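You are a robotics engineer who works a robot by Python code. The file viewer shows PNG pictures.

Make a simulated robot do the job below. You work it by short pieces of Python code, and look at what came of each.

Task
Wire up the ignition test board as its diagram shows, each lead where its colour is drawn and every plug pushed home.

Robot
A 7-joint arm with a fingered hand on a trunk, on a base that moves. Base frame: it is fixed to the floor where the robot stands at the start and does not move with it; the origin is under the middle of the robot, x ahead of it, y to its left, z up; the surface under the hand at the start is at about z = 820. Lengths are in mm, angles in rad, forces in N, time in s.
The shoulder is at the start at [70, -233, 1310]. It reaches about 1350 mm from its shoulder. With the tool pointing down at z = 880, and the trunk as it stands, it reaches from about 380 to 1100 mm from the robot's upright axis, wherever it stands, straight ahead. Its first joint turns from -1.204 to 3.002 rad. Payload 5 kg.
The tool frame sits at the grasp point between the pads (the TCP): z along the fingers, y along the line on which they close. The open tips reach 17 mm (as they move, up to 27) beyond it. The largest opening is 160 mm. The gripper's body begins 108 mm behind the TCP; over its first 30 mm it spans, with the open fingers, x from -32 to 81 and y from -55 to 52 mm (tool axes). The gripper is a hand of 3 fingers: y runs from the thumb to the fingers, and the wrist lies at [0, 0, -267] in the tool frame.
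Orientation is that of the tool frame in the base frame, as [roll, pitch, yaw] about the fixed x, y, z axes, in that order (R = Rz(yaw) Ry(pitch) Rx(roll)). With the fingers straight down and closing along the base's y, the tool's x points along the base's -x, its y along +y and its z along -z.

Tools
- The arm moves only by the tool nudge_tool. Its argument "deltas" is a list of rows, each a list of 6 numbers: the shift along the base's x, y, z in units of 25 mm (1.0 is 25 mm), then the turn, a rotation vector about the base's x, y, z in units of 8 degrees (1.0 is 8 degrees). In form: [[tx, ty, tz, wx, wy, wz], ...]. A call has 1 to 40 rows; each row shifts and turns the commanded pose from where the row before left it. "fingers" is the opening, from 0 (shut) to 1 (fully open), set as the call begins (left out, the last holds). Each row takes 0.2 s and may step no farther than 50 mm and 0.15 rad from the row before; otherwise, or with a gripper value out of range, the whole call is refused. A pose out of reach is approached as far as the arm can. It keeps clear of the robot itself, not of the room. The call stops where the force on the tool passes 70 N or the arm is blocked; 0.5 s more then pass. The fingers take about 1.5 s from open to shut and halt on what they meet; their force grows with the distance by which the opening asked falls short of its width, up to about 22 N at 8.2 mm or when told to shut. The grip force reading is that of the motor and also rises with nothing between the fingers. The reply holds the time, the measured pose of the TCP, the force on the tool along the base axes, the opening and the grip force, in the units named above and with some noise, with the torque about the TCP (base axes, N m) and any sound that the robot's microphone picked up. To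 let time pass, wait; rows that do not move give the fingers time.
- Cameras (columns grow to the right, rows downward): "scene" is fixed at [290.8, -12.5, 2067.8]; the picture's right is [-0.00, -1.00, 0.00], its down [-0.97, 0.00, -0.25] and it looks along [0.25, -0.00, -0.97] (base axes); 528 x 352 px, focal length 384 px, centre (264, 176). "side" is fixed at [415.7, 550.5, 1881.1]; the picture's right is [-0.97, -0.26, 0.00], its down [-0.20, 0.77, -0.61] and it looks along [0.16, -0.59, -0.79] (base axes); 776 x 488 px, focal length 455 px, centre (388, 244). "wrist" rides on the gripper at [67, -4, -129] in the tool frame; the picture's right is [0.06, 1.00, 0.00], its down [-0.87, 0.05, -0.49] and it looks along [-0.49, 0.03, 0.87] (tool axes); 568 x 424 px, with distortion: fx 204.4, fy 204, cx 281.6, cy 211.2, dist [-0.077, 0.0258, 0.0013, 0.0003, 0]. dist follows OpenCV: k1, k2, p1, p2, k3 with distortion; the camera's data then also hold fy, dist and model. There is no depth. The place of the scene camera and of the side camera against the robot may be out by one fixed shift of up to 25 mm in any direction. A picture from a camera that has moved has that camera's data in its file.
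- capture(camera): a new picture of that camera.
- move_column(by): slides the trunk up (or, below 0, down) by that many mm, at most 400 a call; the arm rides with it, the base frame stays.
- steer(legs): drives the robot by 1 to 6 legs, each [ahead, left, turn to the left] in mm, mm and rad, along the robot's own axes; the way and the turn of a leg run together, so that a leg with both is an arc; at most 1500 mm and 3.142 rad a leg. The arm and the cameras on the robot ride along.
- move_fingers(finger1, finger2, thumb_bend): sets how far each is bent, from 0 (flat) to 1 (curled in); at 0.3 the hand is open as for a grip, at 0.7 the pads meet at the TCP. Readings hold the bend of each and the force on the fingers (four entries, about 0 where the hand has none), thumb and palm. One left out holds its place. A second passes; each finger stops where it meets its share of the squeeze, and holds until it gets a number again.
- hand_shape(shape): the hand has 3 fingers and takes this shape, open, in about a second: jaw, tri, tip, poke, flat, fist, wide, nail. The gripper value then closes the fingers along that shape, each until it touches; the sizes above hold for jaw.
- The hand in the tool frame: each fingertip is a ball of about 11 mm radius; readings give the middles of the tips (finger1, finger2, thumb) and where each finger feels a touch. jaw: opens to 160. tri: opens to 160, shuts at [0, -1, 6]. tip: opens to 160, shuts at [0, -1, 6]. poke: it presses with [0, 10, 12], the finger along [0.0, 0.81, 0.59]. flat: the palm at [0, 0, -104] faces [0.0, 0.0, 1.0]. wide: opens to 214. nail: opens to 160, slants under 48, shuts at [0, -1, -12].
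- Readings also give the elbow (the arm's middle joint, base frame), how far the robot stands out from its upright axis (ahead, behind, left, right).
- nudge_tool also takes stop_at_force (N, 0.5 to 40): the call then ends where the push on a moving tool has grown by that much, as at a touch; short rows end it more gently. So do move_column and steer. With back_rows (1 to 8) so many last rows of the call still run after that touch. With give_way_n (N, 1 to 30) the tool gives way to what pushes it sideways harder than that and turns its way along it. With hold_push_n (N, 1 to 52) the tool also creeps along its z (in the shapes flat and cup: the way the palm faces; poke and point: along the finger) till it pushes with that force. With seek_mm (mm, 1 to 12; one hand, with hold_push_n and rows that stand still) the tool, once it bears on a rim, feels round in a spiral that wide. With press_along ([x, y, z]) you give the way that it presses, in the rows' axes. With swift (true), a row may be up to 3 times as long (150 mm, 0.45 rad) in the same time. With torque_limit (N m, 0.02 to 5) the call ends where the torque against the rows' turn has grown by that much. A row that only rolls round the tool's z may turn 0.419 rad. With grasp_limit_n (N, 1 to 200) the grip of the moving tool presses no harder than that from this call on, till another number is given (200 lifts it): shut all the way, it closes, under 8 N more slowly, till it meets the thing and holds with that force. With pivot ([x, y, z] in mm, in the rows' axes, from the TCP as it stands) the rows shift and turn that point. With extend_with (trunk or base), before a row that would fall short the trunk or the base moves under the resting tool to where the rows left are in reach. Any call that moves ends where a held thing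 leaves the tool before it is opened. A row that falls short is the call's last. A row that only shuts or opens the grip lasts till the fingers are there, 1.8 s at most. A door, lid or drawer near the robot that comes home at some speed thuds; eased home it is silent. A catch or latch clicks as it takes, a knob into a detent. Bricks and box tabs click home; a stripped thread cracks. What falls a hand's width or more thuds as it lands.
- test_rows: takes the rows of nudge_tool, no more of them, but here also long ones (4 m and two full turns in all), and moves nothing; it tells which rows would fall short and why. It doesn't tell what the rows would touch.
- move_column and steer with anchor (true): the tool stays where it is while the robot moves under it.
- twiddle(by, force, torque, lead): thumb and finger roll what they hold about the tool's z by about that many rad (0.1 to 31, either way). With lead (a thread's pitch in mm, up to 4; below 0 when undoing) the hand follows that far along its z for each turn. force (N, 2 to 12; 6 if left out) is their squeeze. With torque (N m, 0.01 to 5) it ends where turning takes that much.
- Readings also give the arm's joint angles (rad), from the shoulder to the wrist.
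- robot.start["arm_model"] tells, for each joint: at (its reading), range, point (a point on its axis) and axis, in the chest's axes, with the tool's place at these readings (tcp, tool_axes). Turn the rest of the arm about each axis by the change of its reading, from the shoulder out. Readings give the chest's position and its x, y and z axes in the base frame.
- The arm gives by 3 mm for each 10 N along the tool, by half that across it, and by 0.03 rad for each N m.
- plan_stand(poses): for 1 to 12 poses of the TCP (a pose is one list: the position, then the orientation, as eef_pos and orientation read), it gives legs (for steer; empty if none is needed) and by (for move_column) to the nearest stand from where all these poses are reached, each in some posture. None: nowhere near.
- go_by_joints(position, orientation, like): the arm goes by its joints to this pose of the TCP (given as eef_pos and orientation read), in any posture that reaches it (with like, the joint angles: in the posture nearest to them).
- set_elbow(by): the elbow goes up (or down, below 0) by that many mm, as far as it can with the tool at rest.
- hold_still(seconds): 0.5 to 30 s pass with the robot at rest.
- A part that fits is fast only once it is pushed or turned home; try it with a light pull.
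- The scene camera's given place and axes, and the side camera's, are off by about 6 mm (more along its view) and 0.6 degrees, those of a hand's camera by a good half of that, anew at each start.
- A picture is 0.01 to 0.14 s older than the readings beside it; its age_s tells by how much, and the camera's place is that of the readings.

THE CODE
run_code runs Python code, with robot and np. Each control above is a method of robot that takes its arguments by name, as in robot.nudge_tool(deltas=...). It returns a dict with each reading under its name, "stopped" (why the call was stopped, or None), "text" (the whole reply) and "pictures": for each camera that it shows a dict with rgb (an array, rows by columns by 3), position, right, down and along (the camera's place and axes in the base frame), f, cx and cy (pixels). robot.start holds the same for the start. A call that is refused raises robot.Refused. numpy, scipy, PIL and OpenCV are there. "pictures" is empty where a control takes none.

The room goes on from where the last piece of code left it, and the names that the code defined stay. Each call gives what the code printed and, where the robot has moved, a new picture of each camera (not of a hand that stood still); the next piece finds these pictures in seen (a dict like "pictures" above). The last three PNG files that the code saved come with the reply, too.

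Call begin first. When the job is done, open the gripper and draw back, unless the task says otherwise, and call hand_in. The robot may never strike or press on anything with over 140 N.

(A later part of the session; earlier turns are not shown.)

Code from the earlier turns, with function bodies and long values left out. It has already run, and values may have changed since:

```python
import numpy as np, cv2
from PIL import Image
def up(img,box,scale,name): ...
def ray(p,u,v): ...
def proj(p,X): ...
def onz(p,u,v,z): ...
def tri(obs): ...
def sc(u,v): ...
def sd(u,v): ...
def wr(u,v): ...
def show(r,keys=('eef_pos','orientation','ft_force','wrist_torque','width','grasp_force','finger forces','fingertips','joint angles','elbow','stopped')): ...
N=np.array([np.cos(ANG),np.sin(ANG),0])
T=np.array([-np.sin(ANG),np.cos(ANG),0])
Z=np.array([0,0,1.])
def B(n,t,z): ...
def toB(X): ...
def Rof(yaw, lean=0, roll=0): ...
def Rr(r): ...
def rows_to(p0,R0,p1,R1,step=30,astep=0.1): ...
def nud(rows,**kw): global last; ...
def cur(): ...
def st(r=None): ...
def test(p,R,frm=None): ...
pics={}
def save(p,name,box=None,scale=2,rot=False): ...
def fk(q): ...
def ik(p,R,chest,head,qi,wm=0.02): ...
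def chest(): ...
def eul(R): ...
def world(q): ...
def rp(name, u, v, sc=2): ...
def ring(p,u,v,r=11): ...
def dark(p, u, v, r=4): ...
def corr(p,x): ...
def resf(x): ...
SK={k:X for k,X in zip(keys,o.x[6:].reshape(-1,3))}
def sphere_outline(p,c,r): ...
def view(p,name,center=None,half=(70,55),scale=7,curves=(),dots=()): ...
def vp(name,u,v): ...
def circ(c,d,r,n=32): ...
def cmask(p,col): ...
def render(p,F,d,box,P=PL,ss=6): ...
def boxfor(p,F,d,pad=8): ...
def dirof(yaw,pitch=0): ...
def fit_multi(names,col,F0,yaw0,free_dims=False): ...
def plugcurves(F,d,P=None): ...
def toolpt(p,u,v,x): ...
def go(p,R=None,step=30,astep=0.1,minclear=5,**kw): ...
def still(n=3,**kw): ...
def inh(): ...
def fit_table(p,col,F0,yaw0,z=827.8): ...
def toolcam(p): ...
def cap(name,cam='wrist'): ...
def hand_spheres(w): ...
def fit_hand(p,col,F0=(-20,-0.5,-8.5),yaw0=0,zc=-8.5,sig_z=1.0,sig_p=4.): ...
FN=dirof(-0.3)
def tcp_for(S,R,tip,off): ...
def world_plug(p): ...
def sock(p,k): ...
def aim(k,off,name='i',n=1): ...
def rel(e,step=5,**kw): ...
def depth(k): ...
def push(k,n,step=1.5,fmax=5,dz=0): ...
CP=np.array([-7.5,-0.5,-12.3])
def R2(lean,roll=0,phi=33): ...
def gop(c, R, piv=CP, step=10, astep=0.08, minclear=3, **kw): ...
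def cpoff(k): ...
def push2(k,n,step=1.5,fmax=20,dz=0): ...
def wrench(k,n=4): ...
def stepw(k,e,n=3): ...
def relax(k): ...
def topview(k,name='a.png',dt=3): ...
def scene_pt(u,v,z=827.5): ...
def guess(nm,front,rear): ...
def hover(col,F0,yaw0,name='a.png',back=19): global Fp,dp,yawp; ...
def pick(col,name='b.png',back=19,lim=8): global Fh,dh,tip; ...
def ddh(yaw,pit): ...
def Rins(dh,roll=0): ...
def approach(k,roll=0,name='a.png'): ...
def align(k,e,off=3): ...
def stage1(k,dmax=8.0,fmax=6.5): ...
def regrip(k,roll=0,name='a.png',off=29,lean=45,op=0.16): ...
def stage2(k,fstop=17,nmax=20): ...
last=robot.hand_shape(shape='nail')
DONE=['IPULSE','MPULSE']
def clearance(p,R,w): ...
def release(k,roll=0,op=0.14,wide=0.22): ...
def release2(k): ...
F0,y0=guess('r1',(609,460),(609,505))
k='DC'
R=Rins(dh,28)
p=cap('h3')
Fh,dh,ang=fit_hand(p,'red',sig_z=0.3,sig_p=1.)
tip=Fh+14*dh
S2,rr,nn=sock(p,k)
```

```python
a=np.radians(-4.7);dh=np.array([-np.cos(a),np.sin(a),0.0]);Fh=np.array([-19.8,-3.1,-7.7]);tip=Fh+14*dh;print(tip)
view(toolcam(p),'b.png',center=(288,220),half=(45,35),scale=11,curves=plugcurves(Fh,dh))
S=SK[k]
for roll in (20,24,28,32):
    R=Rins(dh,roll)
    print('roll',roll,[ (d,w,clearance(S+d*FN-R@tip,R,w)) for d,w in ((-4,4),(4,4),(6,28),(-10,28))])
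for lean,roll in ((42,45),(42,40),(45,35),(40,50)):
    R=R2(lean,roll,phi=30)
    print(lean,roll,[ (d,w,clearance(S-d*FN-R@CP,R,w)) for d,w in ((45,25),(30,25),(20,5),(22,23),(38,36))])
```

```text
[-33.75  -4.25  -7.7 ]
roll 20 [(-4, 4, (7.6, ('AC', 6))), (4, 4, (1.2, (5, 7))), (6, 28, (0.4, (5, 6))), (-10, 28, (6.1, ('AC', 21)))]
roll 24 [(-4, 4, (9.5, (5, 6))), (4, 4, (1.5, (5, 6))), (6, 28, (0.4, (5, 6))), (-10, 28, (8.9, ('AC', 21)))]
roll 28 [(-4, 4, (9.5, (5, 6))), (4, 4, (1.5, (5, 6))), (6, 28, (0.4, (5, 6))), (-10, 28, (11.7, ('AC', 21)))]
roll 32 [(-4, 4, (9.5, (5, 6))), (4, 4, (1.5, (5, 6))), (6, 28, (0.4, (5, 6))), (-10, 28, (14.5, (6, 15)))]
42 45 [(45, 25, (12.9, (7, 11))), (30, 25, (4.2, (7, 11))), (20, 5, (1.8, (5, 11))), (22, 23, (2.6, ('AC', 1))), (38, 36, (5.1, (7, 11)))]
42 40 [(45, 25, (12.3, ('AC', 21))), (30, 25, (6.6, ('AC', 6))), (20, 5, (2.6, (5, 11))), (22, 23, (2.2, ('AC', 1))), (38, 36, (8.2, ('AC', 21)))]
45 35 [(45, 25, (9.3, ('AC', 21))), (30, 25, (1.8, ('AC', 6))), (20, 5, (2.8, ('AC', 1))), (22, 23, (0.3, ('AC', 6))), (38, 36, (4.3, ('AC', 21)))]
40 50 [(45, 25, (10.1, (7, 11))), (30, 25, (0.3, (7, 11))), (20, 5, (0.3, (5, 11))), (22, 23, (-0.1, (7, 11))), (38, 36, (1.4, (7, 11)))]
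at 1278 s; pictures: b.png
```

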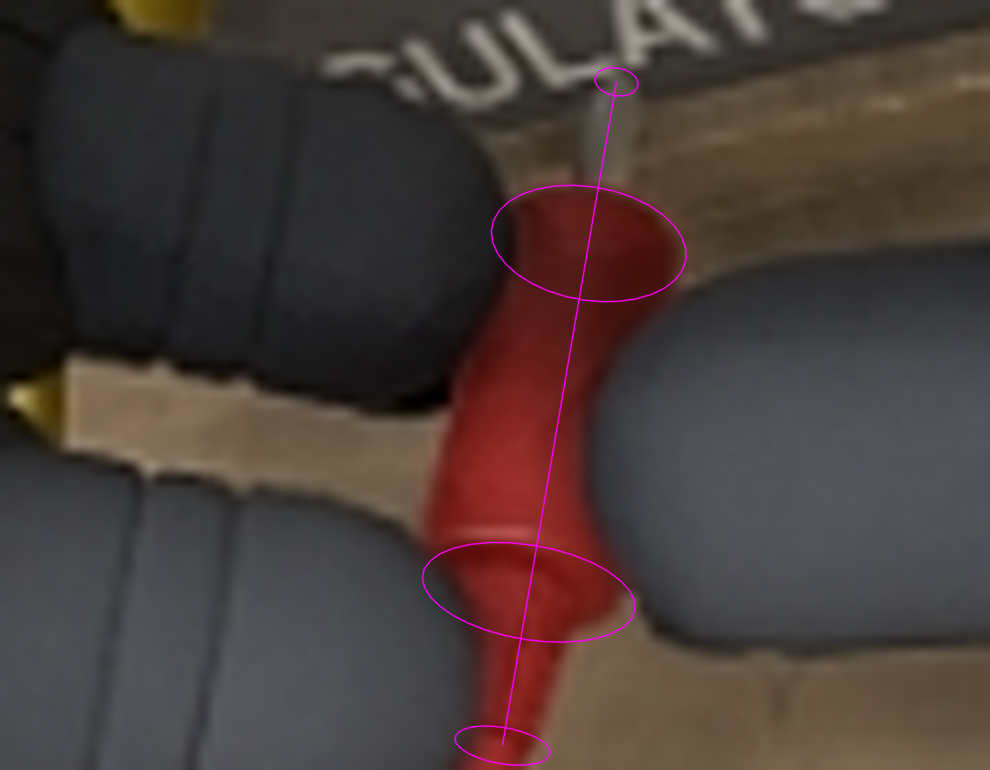

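```python
Fh=np.array([-19.8,-2.9,-7.7]);tip=Fh+14*dh
e=approach(k,27);print(toB(e))
```

```text
sock [ 675.49 -118.4   870.84] 7.53 48 move [13.36 -2.61  1.15]
sock [ 675.49 -118.54  871.48] 7.54 43 move [-1.18  0.4   1.24]
B [ 638.42 -114.66  863.9 ] F [-0.28 -0.14  0.15] w 3.8 g 10.1 ff [2.7, 4.6, 0.0, 0.0, 7.7, 0.1] q [1.257, 0.911, -1.754, 1.414, -0.888, 0.284, 0.431] elb [ 273.97 -413.68 1388.  ]
[-1.18  0.4   1.24]
at 1281 s; pictures: scene, wrist, side, a.png
```

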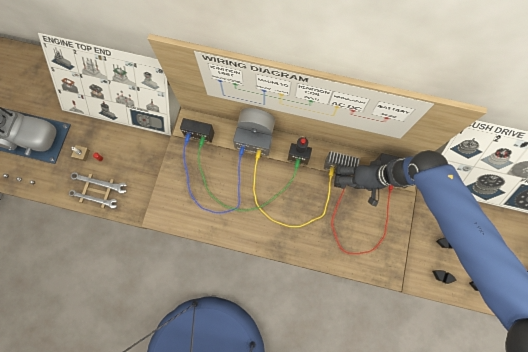

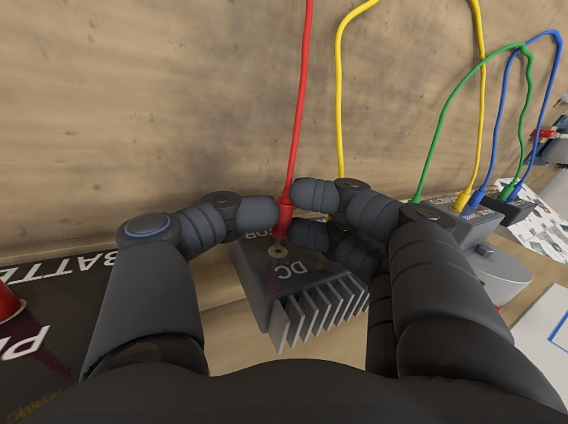

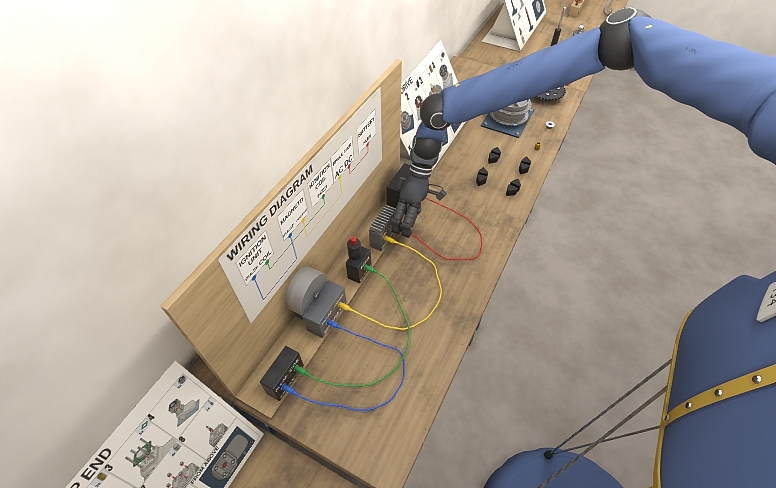

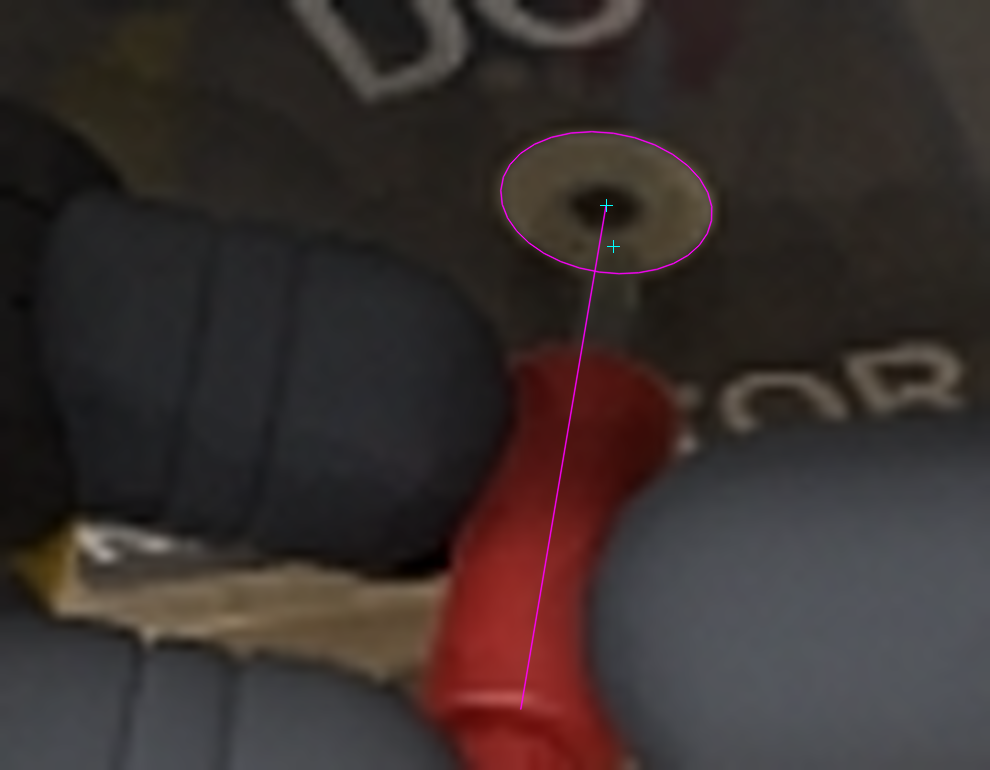

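```python
SK[k]=B(675.5,-118.3,871.1)
p,S,e=aim(k,3);e=align(k,e);st()
stage1(k,dmax=7.6,fmax=6.5)
p=cap('s1');S2,rr,nn=sock(p,k);print(toB(S2),rr,nn,last['width']);view(p,'a.png',center=(288,215),half=(60,55),scale=8,curves=plugcurves(S2-7*FN,FN))
```

```text
sock [ 675.5  -118.51  871.44] 7.54 43 move [-0.17  0.43  1.2 ]
sock [ 675.5  -118.67  872.03] 7.47 42 move [-0.33 -0.73 -0.32]
sock [ 675.5  -118.5   871.91] 7.5 41 move [ 0.29  0.05 -0.05]
B [ 638.14 -113.49  865.5 ] F [-0.1   0.03 -0.17] w 3.8 g 10.3 ff [2.7, 4.5, 0.0, 0.0, 7.7, 0.0] q [1.258, 0.915, -1.752, 1.419, -0.89, 0.281, 0.433] elb [ 274.75 -413.49 1393.9 ]
depth -2.2 F [ 0.23  0.07 -0.36] M [  8. -55.  26.] [[15.2, 3.0, -7.0], [-14.2, 3.4, -9.4], [-1.5, -6.8, -8.7]]
depth -2.1 F [-0.11  0.17  0.28] M [ -3. -10.  14.] [[14.1, 3.0, -8.5], [-14.1, 2.6, -9.0], [-1.5, -7.7, -9.0]]
depth -0.6 F [-0.12 -0.12 -0.07] M [ -8. -14.  -5.] [[14.9, 3.1, -7.9], [-13.7, 3.4, -9.1], [-0.3, -6.6, -9.2]]
depth 1.2 F [-0.35 -0.12  0.06] M [ -3.  14. -14.] [[15.1, 3.3, -8.2], [-13.5, 2.8, -9.4], [-0.5, -6.6, -8.7]]
depth 2.2 F [-0.38  0.23 -0.66] M [45. 41. -6.] [[15.1, 2.5, -7.9], [-14.5, 2.5, -8.9], [-0.8, -7.3, -9.7]]
depth 3.1 F [-1.66  0.2  -0.19] M [-10.  -1.   2.] [[15.0, 3.2, -7.7], [-13.9, 3.0, -8.2], [-1.4, -7.0, -9.5]]
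depth 5.2 F [-2.99 -0.15 -0.59] M [  6.  -6. -19.] [[15.0, 2.4, -6.6], [-14.5, 2.3, -7.3], [-1.6, -7.3, -8.8]]
depth 4.1 F [-4.05 -0.41 -0.49] M [ 11. -19.  40.] [[14.4, 3.4, -7.4], [-13.7, 2.1, -8.1], [-1.0, -7.6, -9.5]]
depth 6.2 F [-2.69 -0.05 -0.67] M [-24. -13. -42.] [[15.0, 3.4, -6.8], [-13.1, 3.1, -9.1], [0.0, -7.1, -9.5]]
depth 7.8 F [-2.68 -0.61  0.41] M [-11.  24.  23.] [[15.2, 3.4, -6.9], [-14.5, 3.0, -7.2], [-1.0, -7.5, -9.4]]
[ 675.5  -117.61  870.54] 7.59 34 3.0
at 1295 s; pictures: scene, wrist, side, a.png
```

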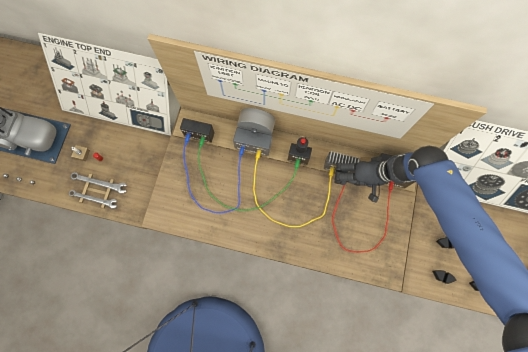

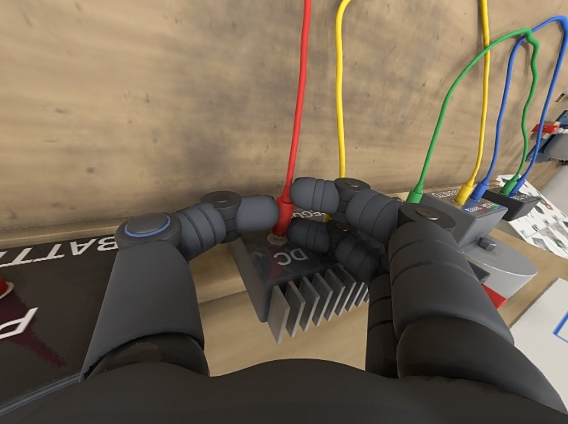

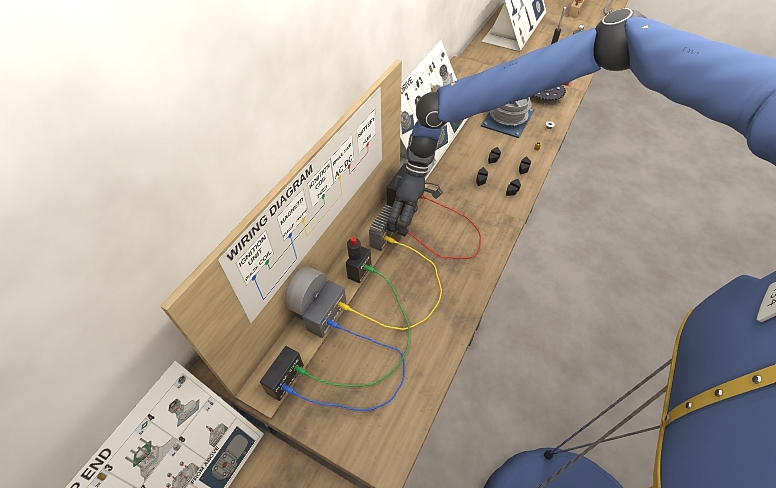

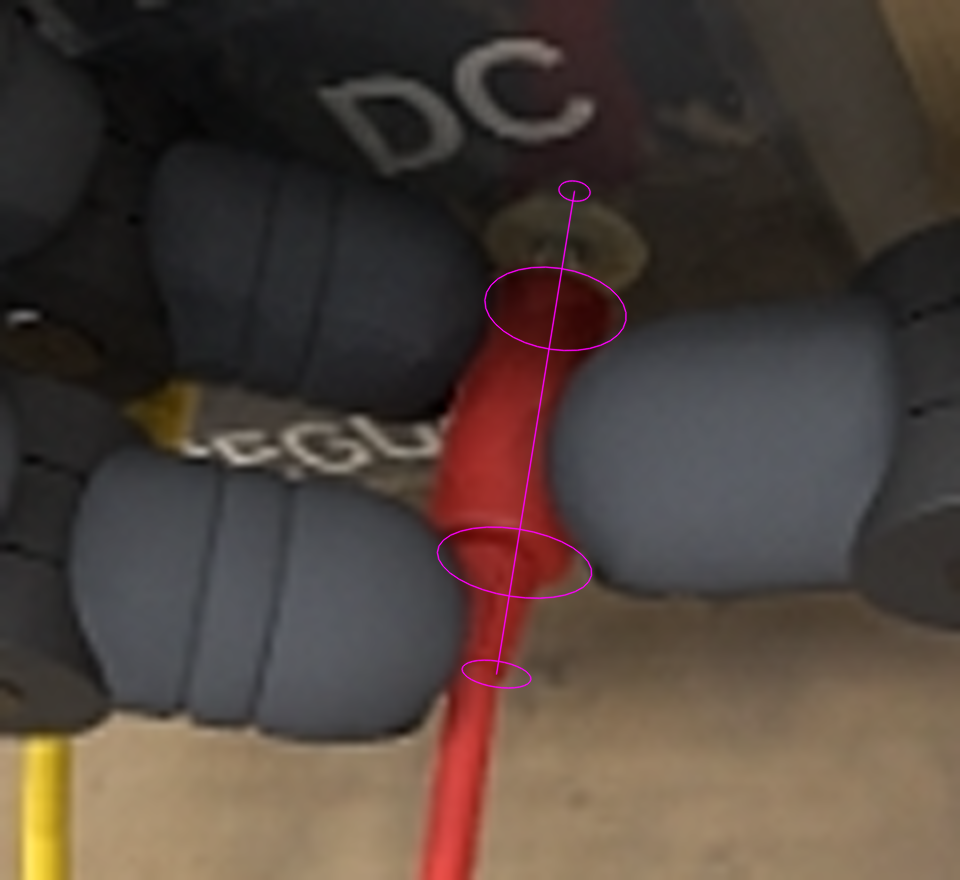

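```python
SK[k]=B(675.5,-118.0,871.0)
e=regrip(k,42,off=30.5,op=0.15,lean=42);print(toB(e),cpoff(k))
```

```text
B [ 649.1  -113.29  865.5 ] F [-0.38  0.08 -0.03] w 26.0 g 0.1 ff [0.0, 0.0, 0.0, 0.0, 0.0, 0.0] q [1.26, 0.897, -1.751, 1.388, -0.897, 0.293, 0.424] elb [ 281.96 -403.4  1388.1 ]
sock [ 0.01  0.99 -0.42] 7.85 21 cp [-31.98   1.2    0.51]
B [ 646.33 -109.95  859.4 ] F [0.15 0.26 0.32] w 24.9 g 0.1 ff [0.0, 0.1, 0.1, 0.0, 0.0, 0.1] q [0.918, 1.119, -1.709, 1.686, 0.106, -0.047, 0.014] elb [ 139.46 -483.01 1337.4 ]
[ 1.48 -1.04 -0.51] [-32.4    1.37   0.76]
at 1303 s; pictures: scene, wrist, side, a.png
```

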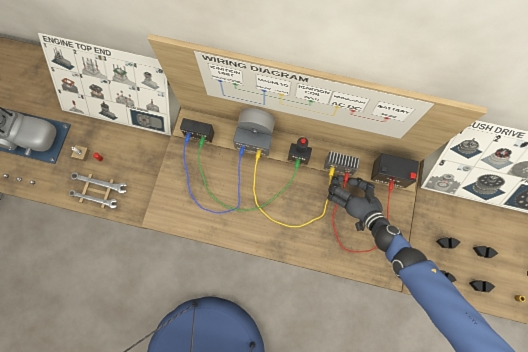

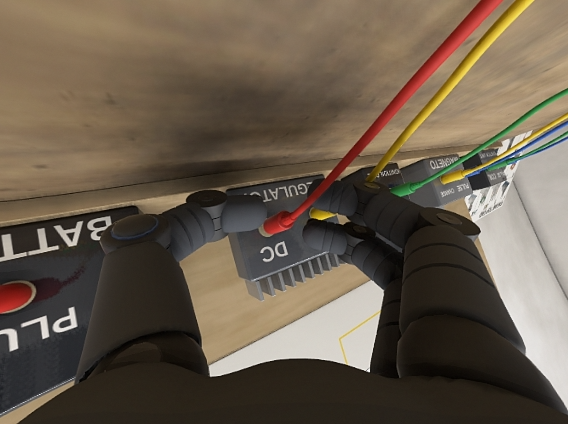

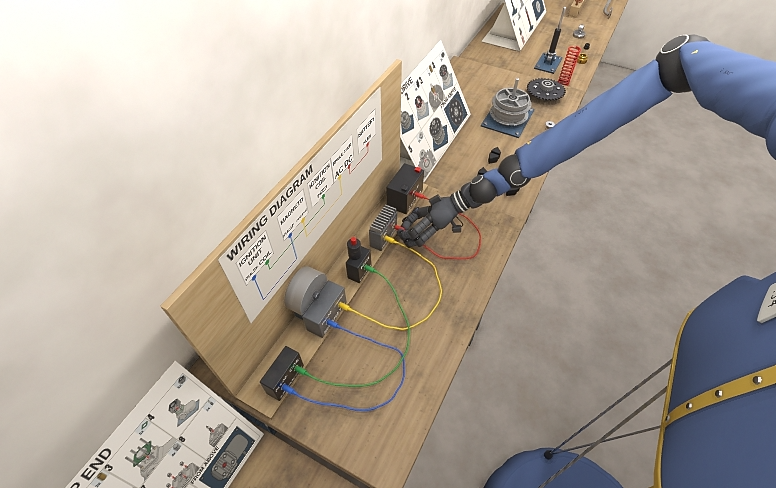

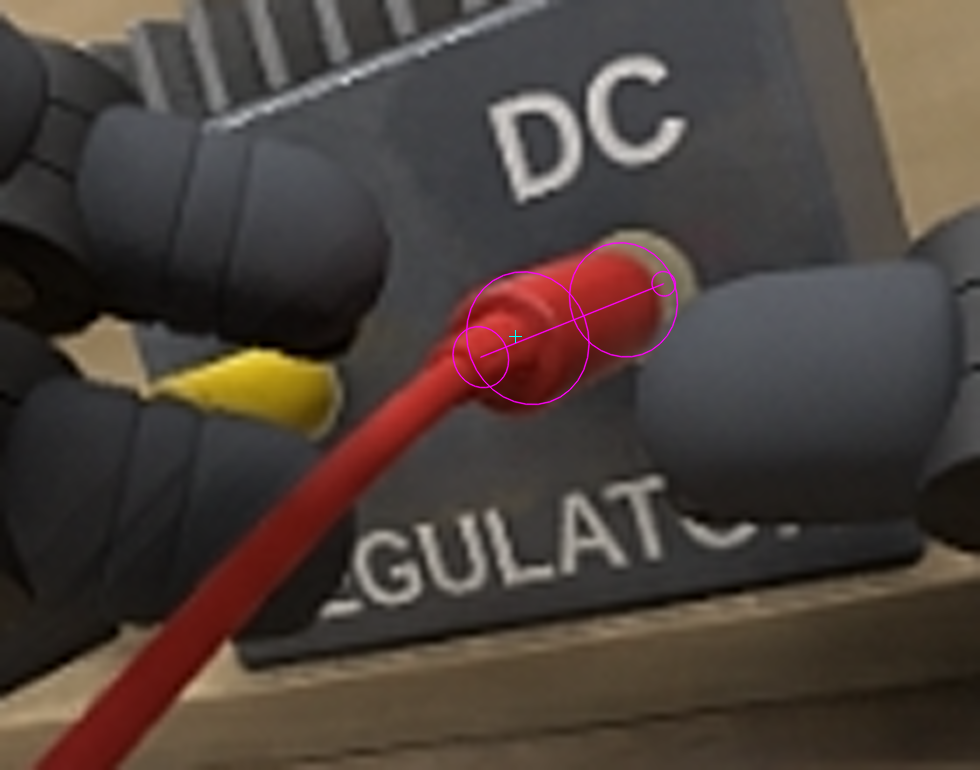

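```python
rel(1.2*FN-0.6*Z);still(2)
stage2(k,nmax=22)
p=cap('s5');view(p,'a.png',center=(288,215),half=(70,55),scale=7,curves=plugcurves(SK[k],FN))
```

```text
{'width': 0.0, 'grasp_force': 16.2, 'finger forces': [0.0, 11.6, 0.1, 0.0, 12.8, 0.1], 'fingertips': [[15.3, 1.6, -14.9], [-14.9, 12.4, -10.6], [-0.3, -13.2, -13.5]], 'touch': [None, [-11.1, 5.4, -11.2], [-4.0, -4.9, -10.7]], 'ft_force': [2.2, -0.3, -0.4]}
cp [-29.29   0.9   -0.94] F [ 2.06 -0.47  0.29] M [-25. -19.  -6.] ff [0.1, 11.7] 12.8 []
cp [-28.98   1.28   0.46] F [-1.69 -0.46  0.39] M [-8. 35.  2.] ff [0.1, 12.5] 15.0 []
cp [-29.26   0.3    0.07] F [-4.7   1.07 -0.08] M [23. 12. -9.] ff [0.0, 13.6] 16.4 []
cp [-28.92   0.59  -0.13] F [-6.48  0.15  0.18] M [19. 23. 28.] ff [0.0, 13.8] 16.8 []
cp [-27.9    1.04   0.27] F [-7.44  0.3  -0.02] M [ -3. -10.  49.] ff [0.1, 14.1] 16.5 []
cp [-27.43   1.26  -0.03] F [-9.1  -0.19  0.15] M [-9.  2. 63.] ff [0.0, 14.1] 16.9 []
cp [-26.05   0.66   0.97] F [-10.19  -0.01  -0.18] M [-9. -4. 35.] ff [0.1, 14.4] 18.6 []
cp [-25.65   0.27   0.67] F [-11.31   0.5    0.06] M [ 1.  9. 60.] ff [0.1, 14.6] 18.9 []
cp [-24.6   -1.3   -1.43] F [-11.94   0.93  -0.17] M [ 0. -2. 50.] ff [0.0, 14.9] 17.6 []
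cp [-22.01   0.95   0.77] F [-8.9   0.33 -0.08] M [11. 26. 75.] ff [0.1, 14.8] 18.7 []
cp [-21.01  -0.76  -0.44] F [-9.7   0.08  0.14] M [ 4. -6. 46.] ff [0.0, 14.6] 17.3 []
cp [-19.99  -1.13  -0.34] F [-11.75  -0.53   1.03] M [26. -3. 36.] ff [0.0, 15.2] 17.0 []
cp [-19.5   -1.33  -0.53] F [-12.85   0.18   0.26] M [-10.  39.  40.] ff [0.1, 15.3] 18.9 []
cp [-19.4   -1.31  -0.53] F [-13.9   -1.1   -0.17] M [-21. -11.  77.] ff [0.0, 15.3] 19.3 []
cp [-18.96  -1.    -0.93] F [-16.5   -0.26  -0.09] M [ 1.  8. 49.] ff [0.0, 15.7] 21.8 []
cp [-18.88  -0.05  -0.23] F [-18.53  -0.16  -0.15] M [-8. 39. 51.] ff [0.1, 16.4] 22.6 []
travel 10.409069300552531
at 1334 s; pictures: scene, wrist, side, a.png
```

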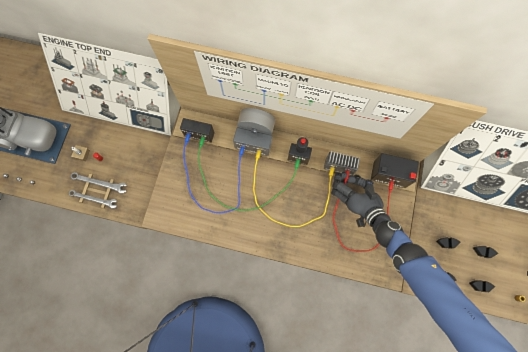

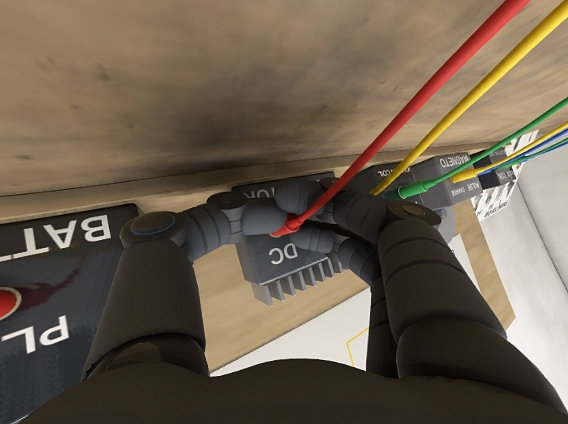

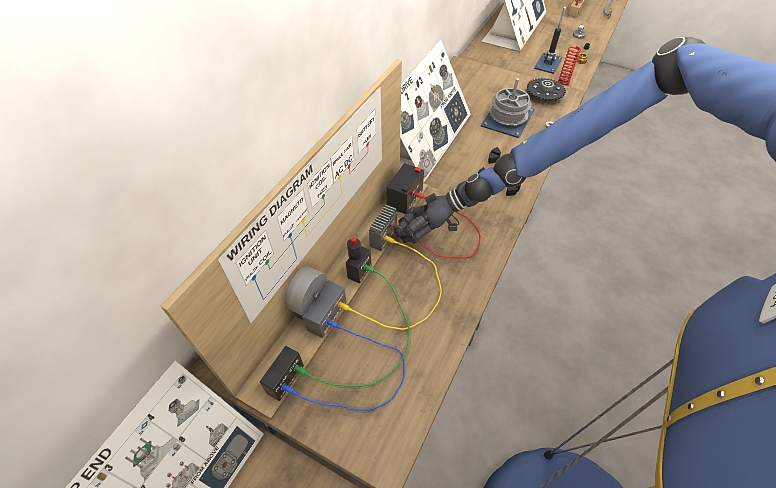

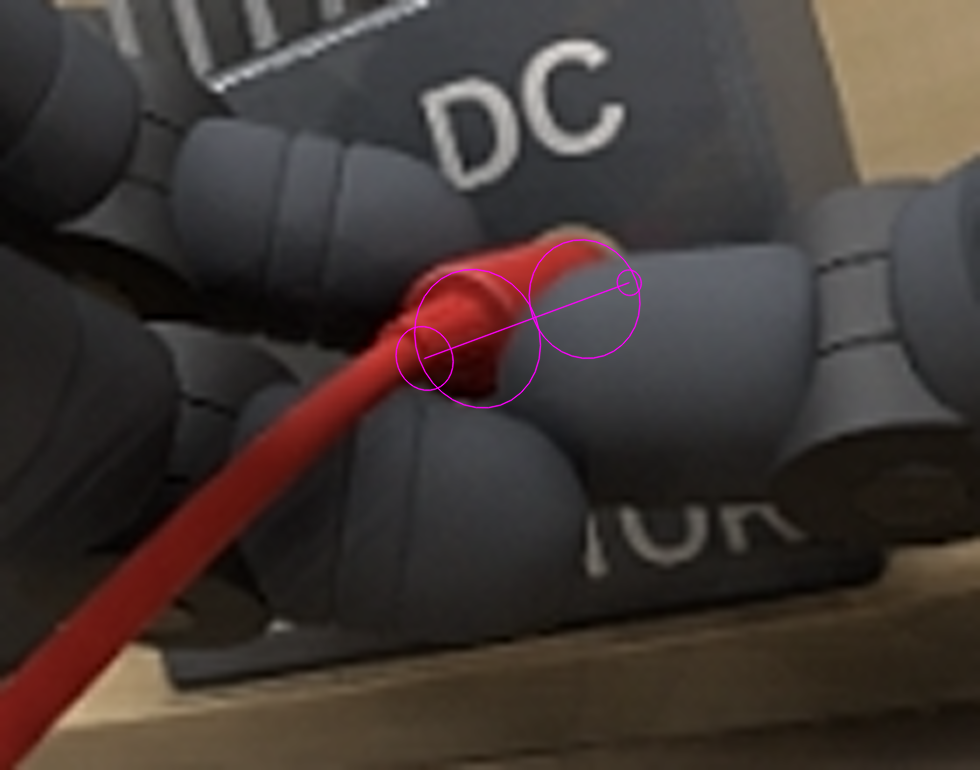

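```python
relax(k); still(6,fingers=0.14);st()
rel(-20*FN,step=6,stop_at_force=4); still(3,fingers=0.21);st()
if last['stopped']: raise RuntimeError('touch')
a=np.radians(30);up_=np.cos(a)*Z-np.sin(a)*T;lf=np.cos(a)*T+np.sin(a)*Z
gop(SK[k]-40*FN+3*up_+1.5*lf,Rof(0,0,30),stop_at_force=4,minclear=2);st()
if last['stopped']: raise RuntimeError('touch')
rel(35*up_-4*N,step=10,stop_at_force=3);st()
if last['stopped']: raise RuntimeError('touch')
rel(35*Z,step=12,stop_at_force=3);st()
if last['stopped']: raise RuntimeError('touch')
DONE.append(k);topview(k)
```

```text
cp [-19.25  -1.55  -1.32] F [-10.32  -1.49   0.05] M [30. 21. 42.] ff [0.1, 13.8] 21.0 []
cp [-21.52  -0.59  -0.93] F [-2.21 -1.33 -0.11] M [-19. -14.  73.] ff [0.0, 13.1] 18.6 []
cp [-21.98  -0.49  -0.44] F [-2.27 -2.32  0.13] M [-0. -2. 67.] ff [0.0, 13.4] 19.2 []
cp [-20.04  -0.86   1.36] F [ 0.09 -0.5  -0.01] M [ -1. -21.  20.] ff [0.0, 13.7] 17.9 []
B [ 658.61 -112.21  860.2 ] F [ 0.07 -0.19 -0.31] w 21.6 g 0.1 ff [0.1, 0.0, 0.1, 0.0, 0.0, 0.0] q [0.93, 1.108, -1.717, 1.665, 0.103, -0.037, 0.024] elb [ 147.24 -476.48 1334.7 ]
B [ 637.54 -111.89  858.5 ] F [-0.12 -0.42  0.12] w 32.4 g 0.1 ff [0.0, 0.1, 0.2, 0.0, 0.1, 0.0] q [0.913, 1.131, -1.717, 1.702, 0.119, -0.051, 0.009] elb [ 137.11 -483.07 1340.  ]
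B [ 629.82 -112.74  865.2 ] F [0.25 0.68 0.9 ] w 32.4 g 0.1 ff [0.0, 0.0, 0.0, 0.1, 0.1, 0.1] q [1.236, 0.939, -1.735, 1.428, -0.862, 0.328, 0.494] elb [ 263.03 -422.84 1382.  ]
B [ 623.32 -129.56  894.1 ] F [-0.92  0.81  0.1 ] w 32.4 g 0.1 ff [0.0, 0.1, 0.0, 0.0, 0.0, 0.0] q [1.278, 0.977, -1.745, 1.463, -0.888, 0.344, 0.497] elb [ 252.42 -432.52 1403.7 ]
B [ 623.73 -129.15  929.9 ] F [ 0.8  0.5 -0.9] w 32.4 g 0.0 ff [0.0, 0.0, 0.0, 0.0, 0.1, 0.0] q [1.312, 1.002, -1.724, 1.504, -0.934, 0.342, 0.517] elb [ 246.69 -445.76 1418.8 ]
B [ 598.91 -114.31  893.1 ] F [ 0.09  0.04 -0.21] w 32.4 g 0.1 ff [0.0, 0.0, 0.1, 0.0, 0.1, 0.0] q [1.576, 0.782, -2.143, 1.669, -1.007, -0.059, -2.189] elb [ 343.37 -366.5  1488.3 ]
at 1362 s; pictures: scene, wrist, side, a.png
```

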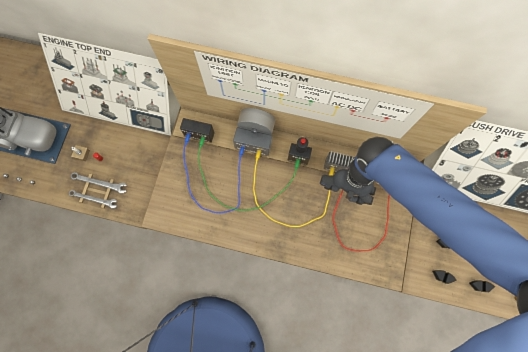

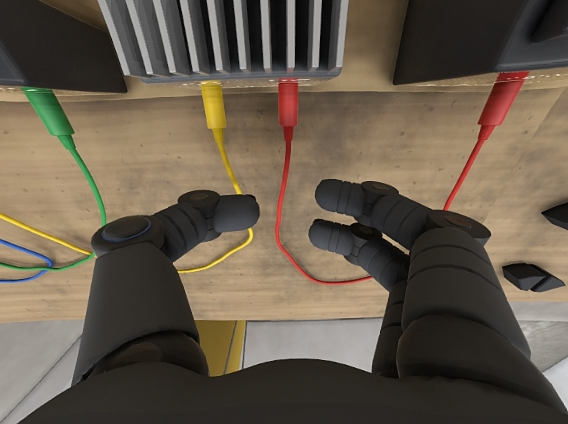

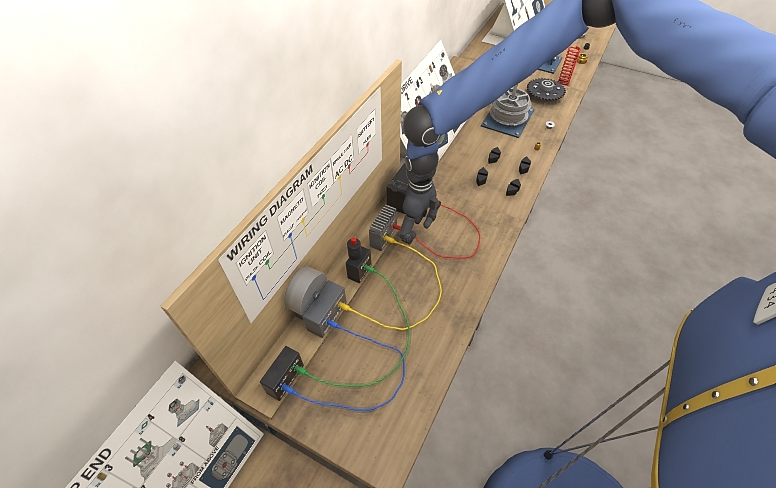

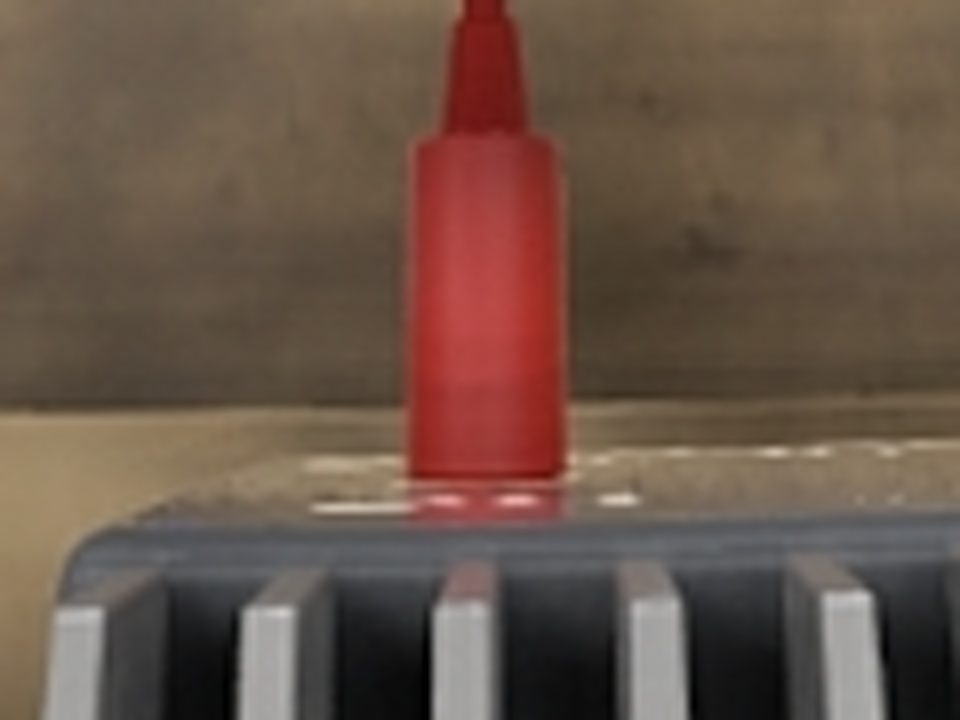

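```python
ims=[]
def crop(p,k_):
    u,v=proj(p,SK[k_]-12*FN)[0];u=int(round(u));v=int(round(v))
    im=p['rgb'][max(v-40,0):v+40,u-30:u+30];im=cv2.resize(im,(300,400),interpolation=cv2.INTER_CUBIC).copy()
    cv2.putText(im,k_,(5,390),cv2.FONT_HERSHEY_SIMPLEX,0.9,(255,255,255),2);return im
p=cap('f0');shots={'DC':crop(p,'DC'),'AC':crop(p,'AC'),'PLUS':crop(pics['topPLUS'],'PLUS')}
go(B(585,-115,925),Rof(175,0),step=15,stop_at_force=5)
for t,ks in ((48,['FEED']),(207,['CHARGE','MPULSE']),(397,['COIL','IPULSE'])):
    go(B(585,t,925),Rof(175,0),step=25);go(B(597,t,905),Rof(175,0),step=12,stop_at_force=5);still(2);st()
    p=cap('f%d'%t)
    for k_ in ks: shots[k_]=crop(p,k_)
    go(B(585,t,925),Rof(175,0),step=15)
order=['IPULSE','COIL','MPULSE','CHARGE','FEED','AC','DC','PLUS']
Image.fromarray(np.vstack([np.hstack([shots[k_] for k_ in order[:4]]),np.hstack([shots[k_] for k_ in order[4:]])])).save('a.png')
```

```text
B [595.3   47.03 903.9 ] F [-0.25  0.03  0.15] w 32.4 g 0.3 ff [0.0, 0.1, 0.0, 0.0, 0.1, 0.0] q [1.576, 0.581, -2.094, 1.717, -1.049, -0.07, -1.943] elb [ 411.76 -272.12 1479.5 ]
B [596.13 209.14 904.4 ] F [-0.11  0.27  0.04] w 32.4 g 0.1 ff [0.0, 0.0, 0.0, 0.0, 0.1, 0.0] q [1.543, 0.328, -2.039, 1.634, -1.101, -0.061, -1.761] elb [ 467.76 -144.63 1464.1 ]
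B [595.25 397.69 905.  ] F [ 0.38 -0.25  0.06] w 32.4 g 0.0 ff [0.0, 0.0, 0.0, 0.0, 0.1, 0.0] q [1.497, 0.03, -1.986, 1.414, -1.148, -0.017, -1.669] elb [ 483.91   24.3  1443.  ]
at 1378 s; pictures: scene, wrist, side, a.png
```

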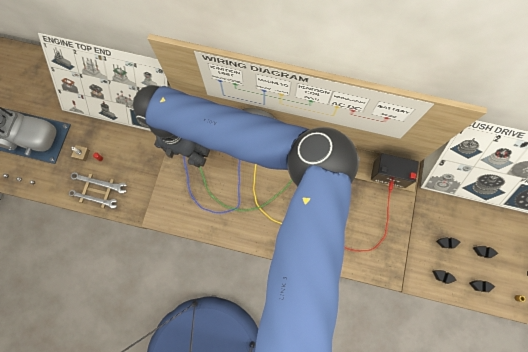

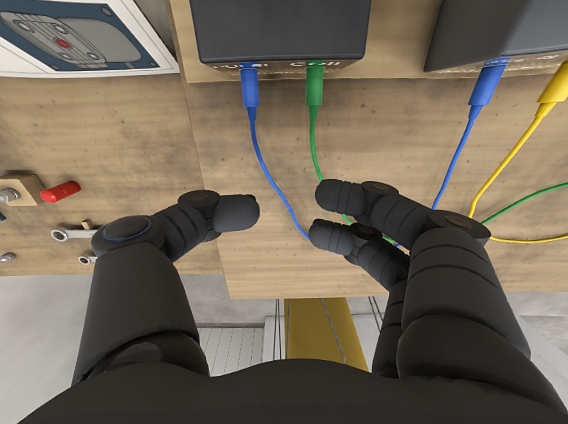

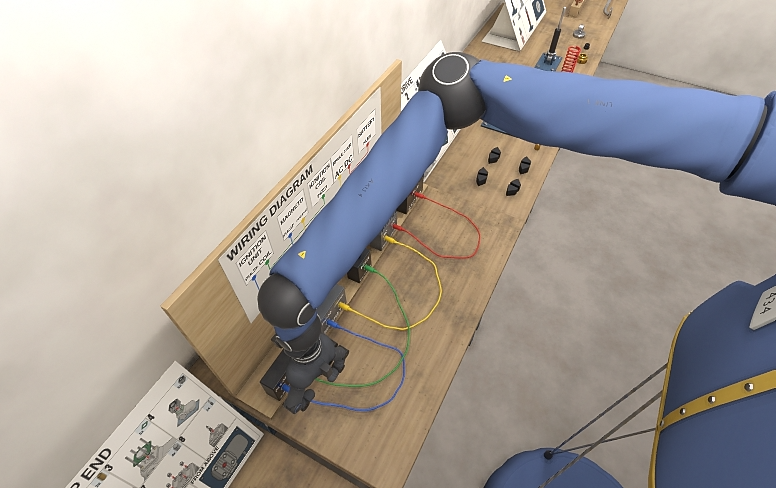

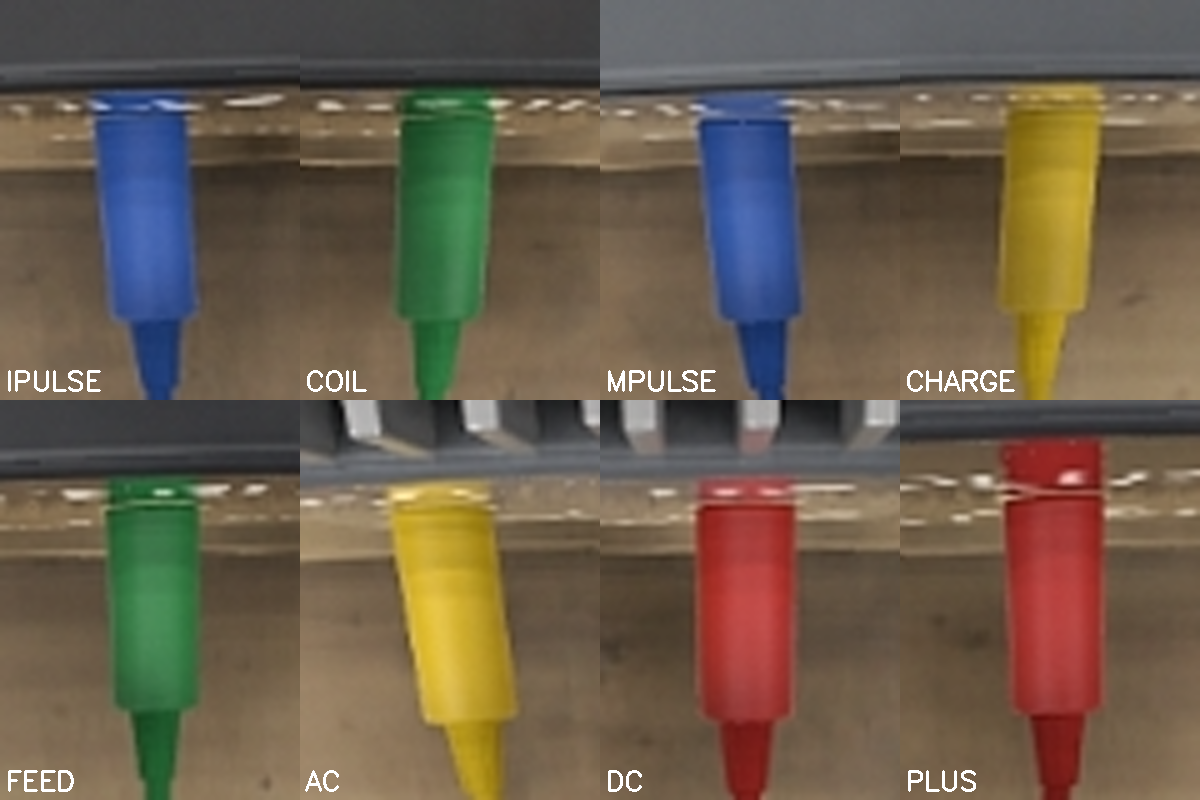

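```python
go(B(520,397,1000),Rof(175,0));go(B(450,200,1030),Rof(80,0));go(B(420,90,1040),Rof(0,0));st()
go(B(430,90,1050),Rof(0,30));still(9,fingers=1.0);st()
p=cap('end');save(p,'a.png',rot=True)
ps=cap('ends','scene');save(ps,'b.png',box=(140,30,440,290),scale=4)
```

```text
B [ 420.99   89.86 1041.7 ] F [-0.21  0.87 -0.9 ] w 32.4 g 0.1 ff [0.0, 0.0, 0.1, 0.0, 0.1, 0.1] q [1.508, 0.684, -1.815, 2.196, -1.372, -0.209, 1.492] elb [ 381.14 -315.82 1496.8 ]
B [ 430.59   88.91 1048.4 ] F [-0.13 -0.13 -0.2 ] w 159.7 g 0.0 ff [0.0, 0.1, 0.1, 0.0, 0.1, 0.0] q [1.609, 0.56, -2.133, 2.403, -1.312, -0.876, 1.841] elb [ 417.17 -264.73 1538.5 ]
at 1391 s; pictures: scene, wrist, side, a.png, b.png
```

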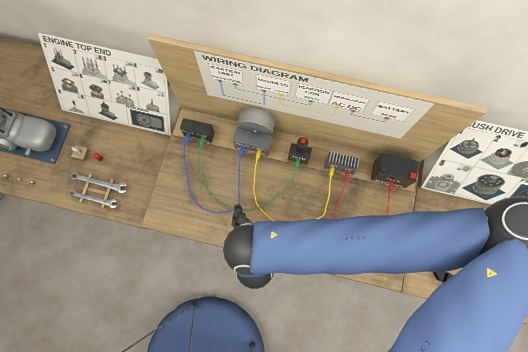

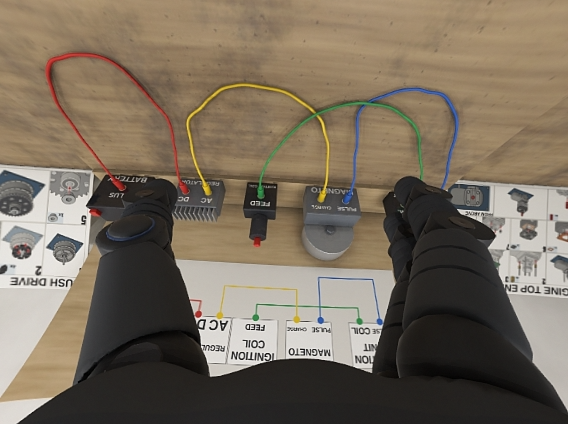

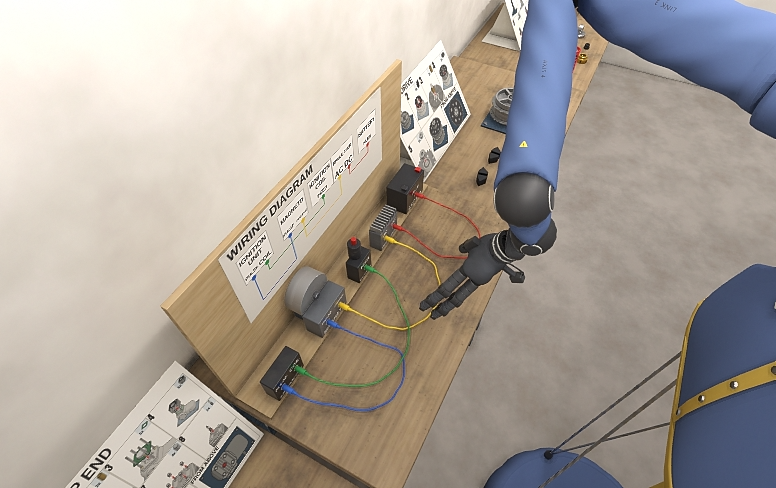

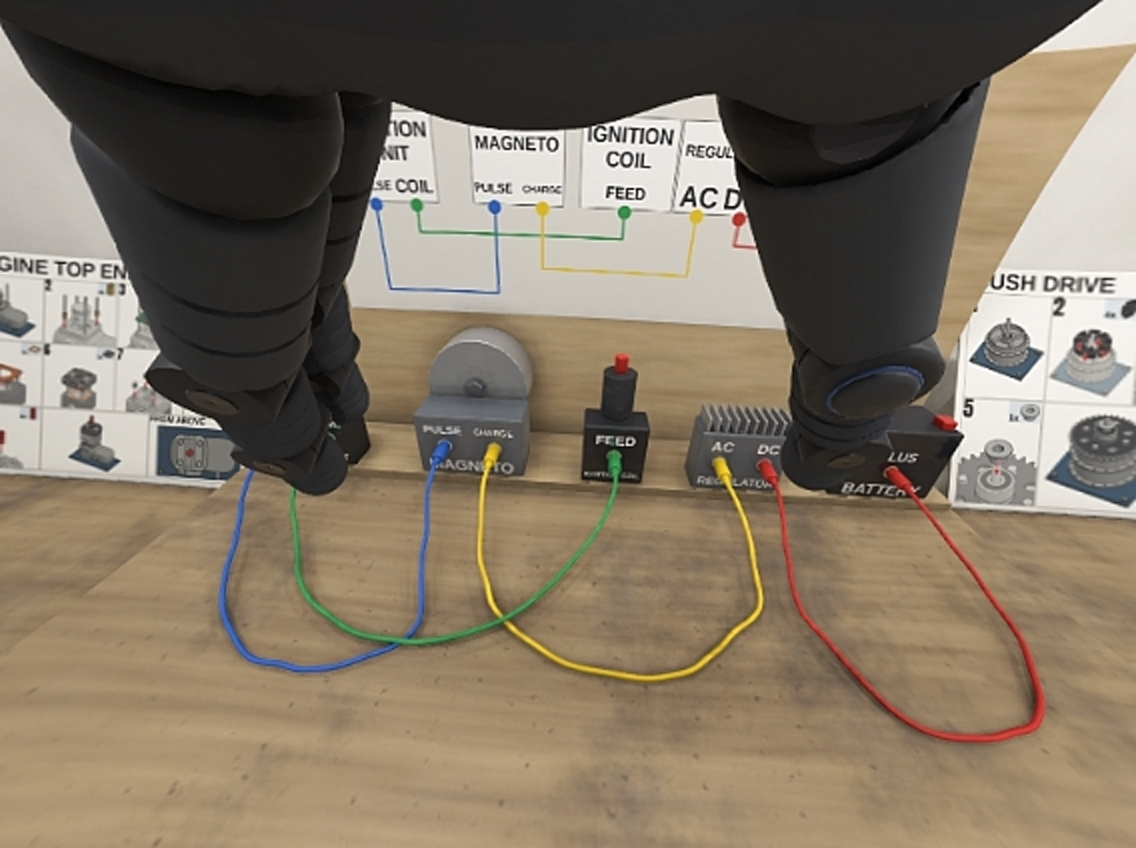

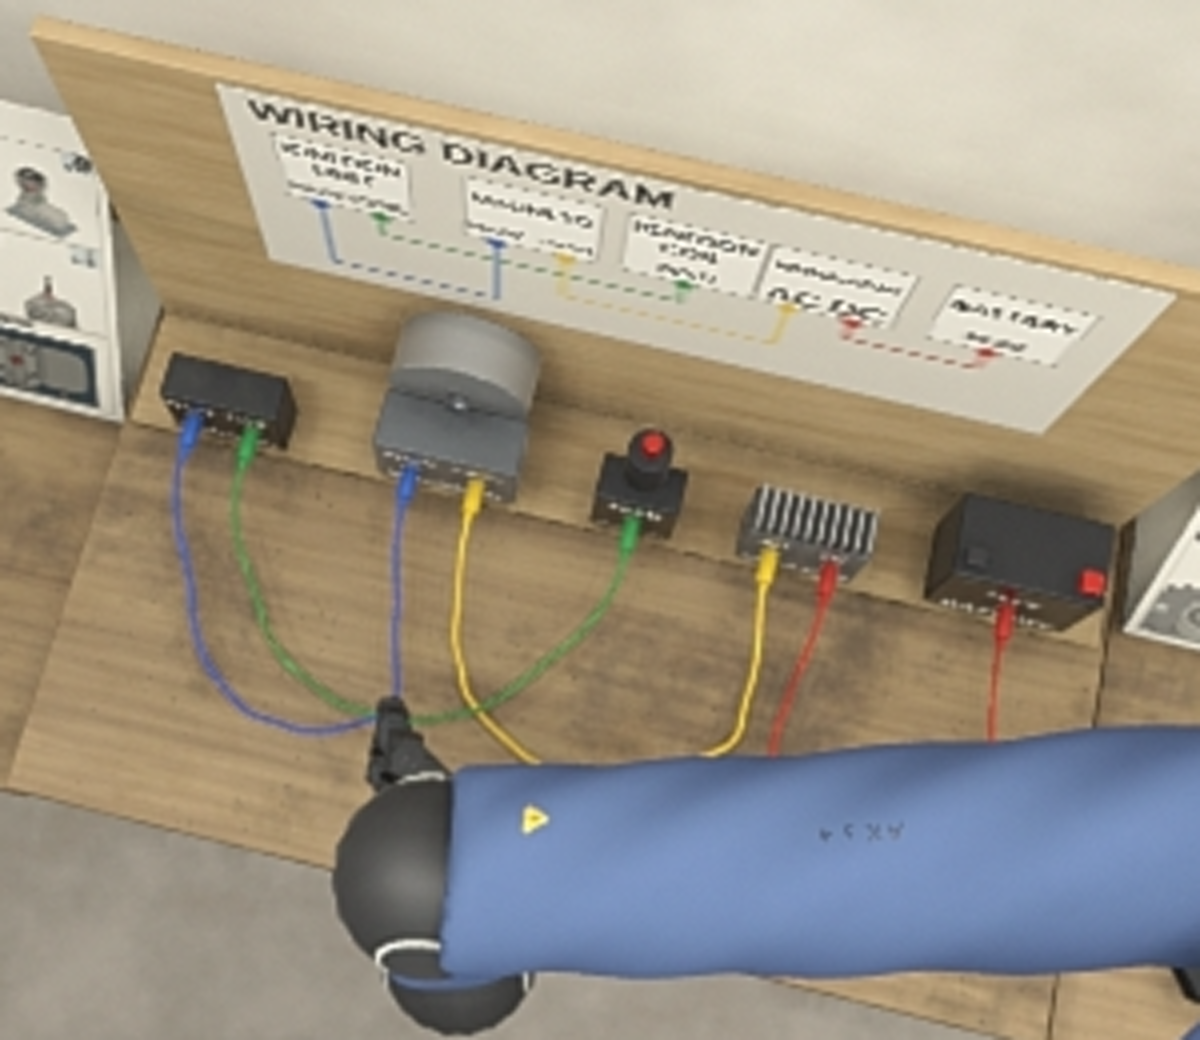

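Request:
hand_in()

```text
Handed in.
```

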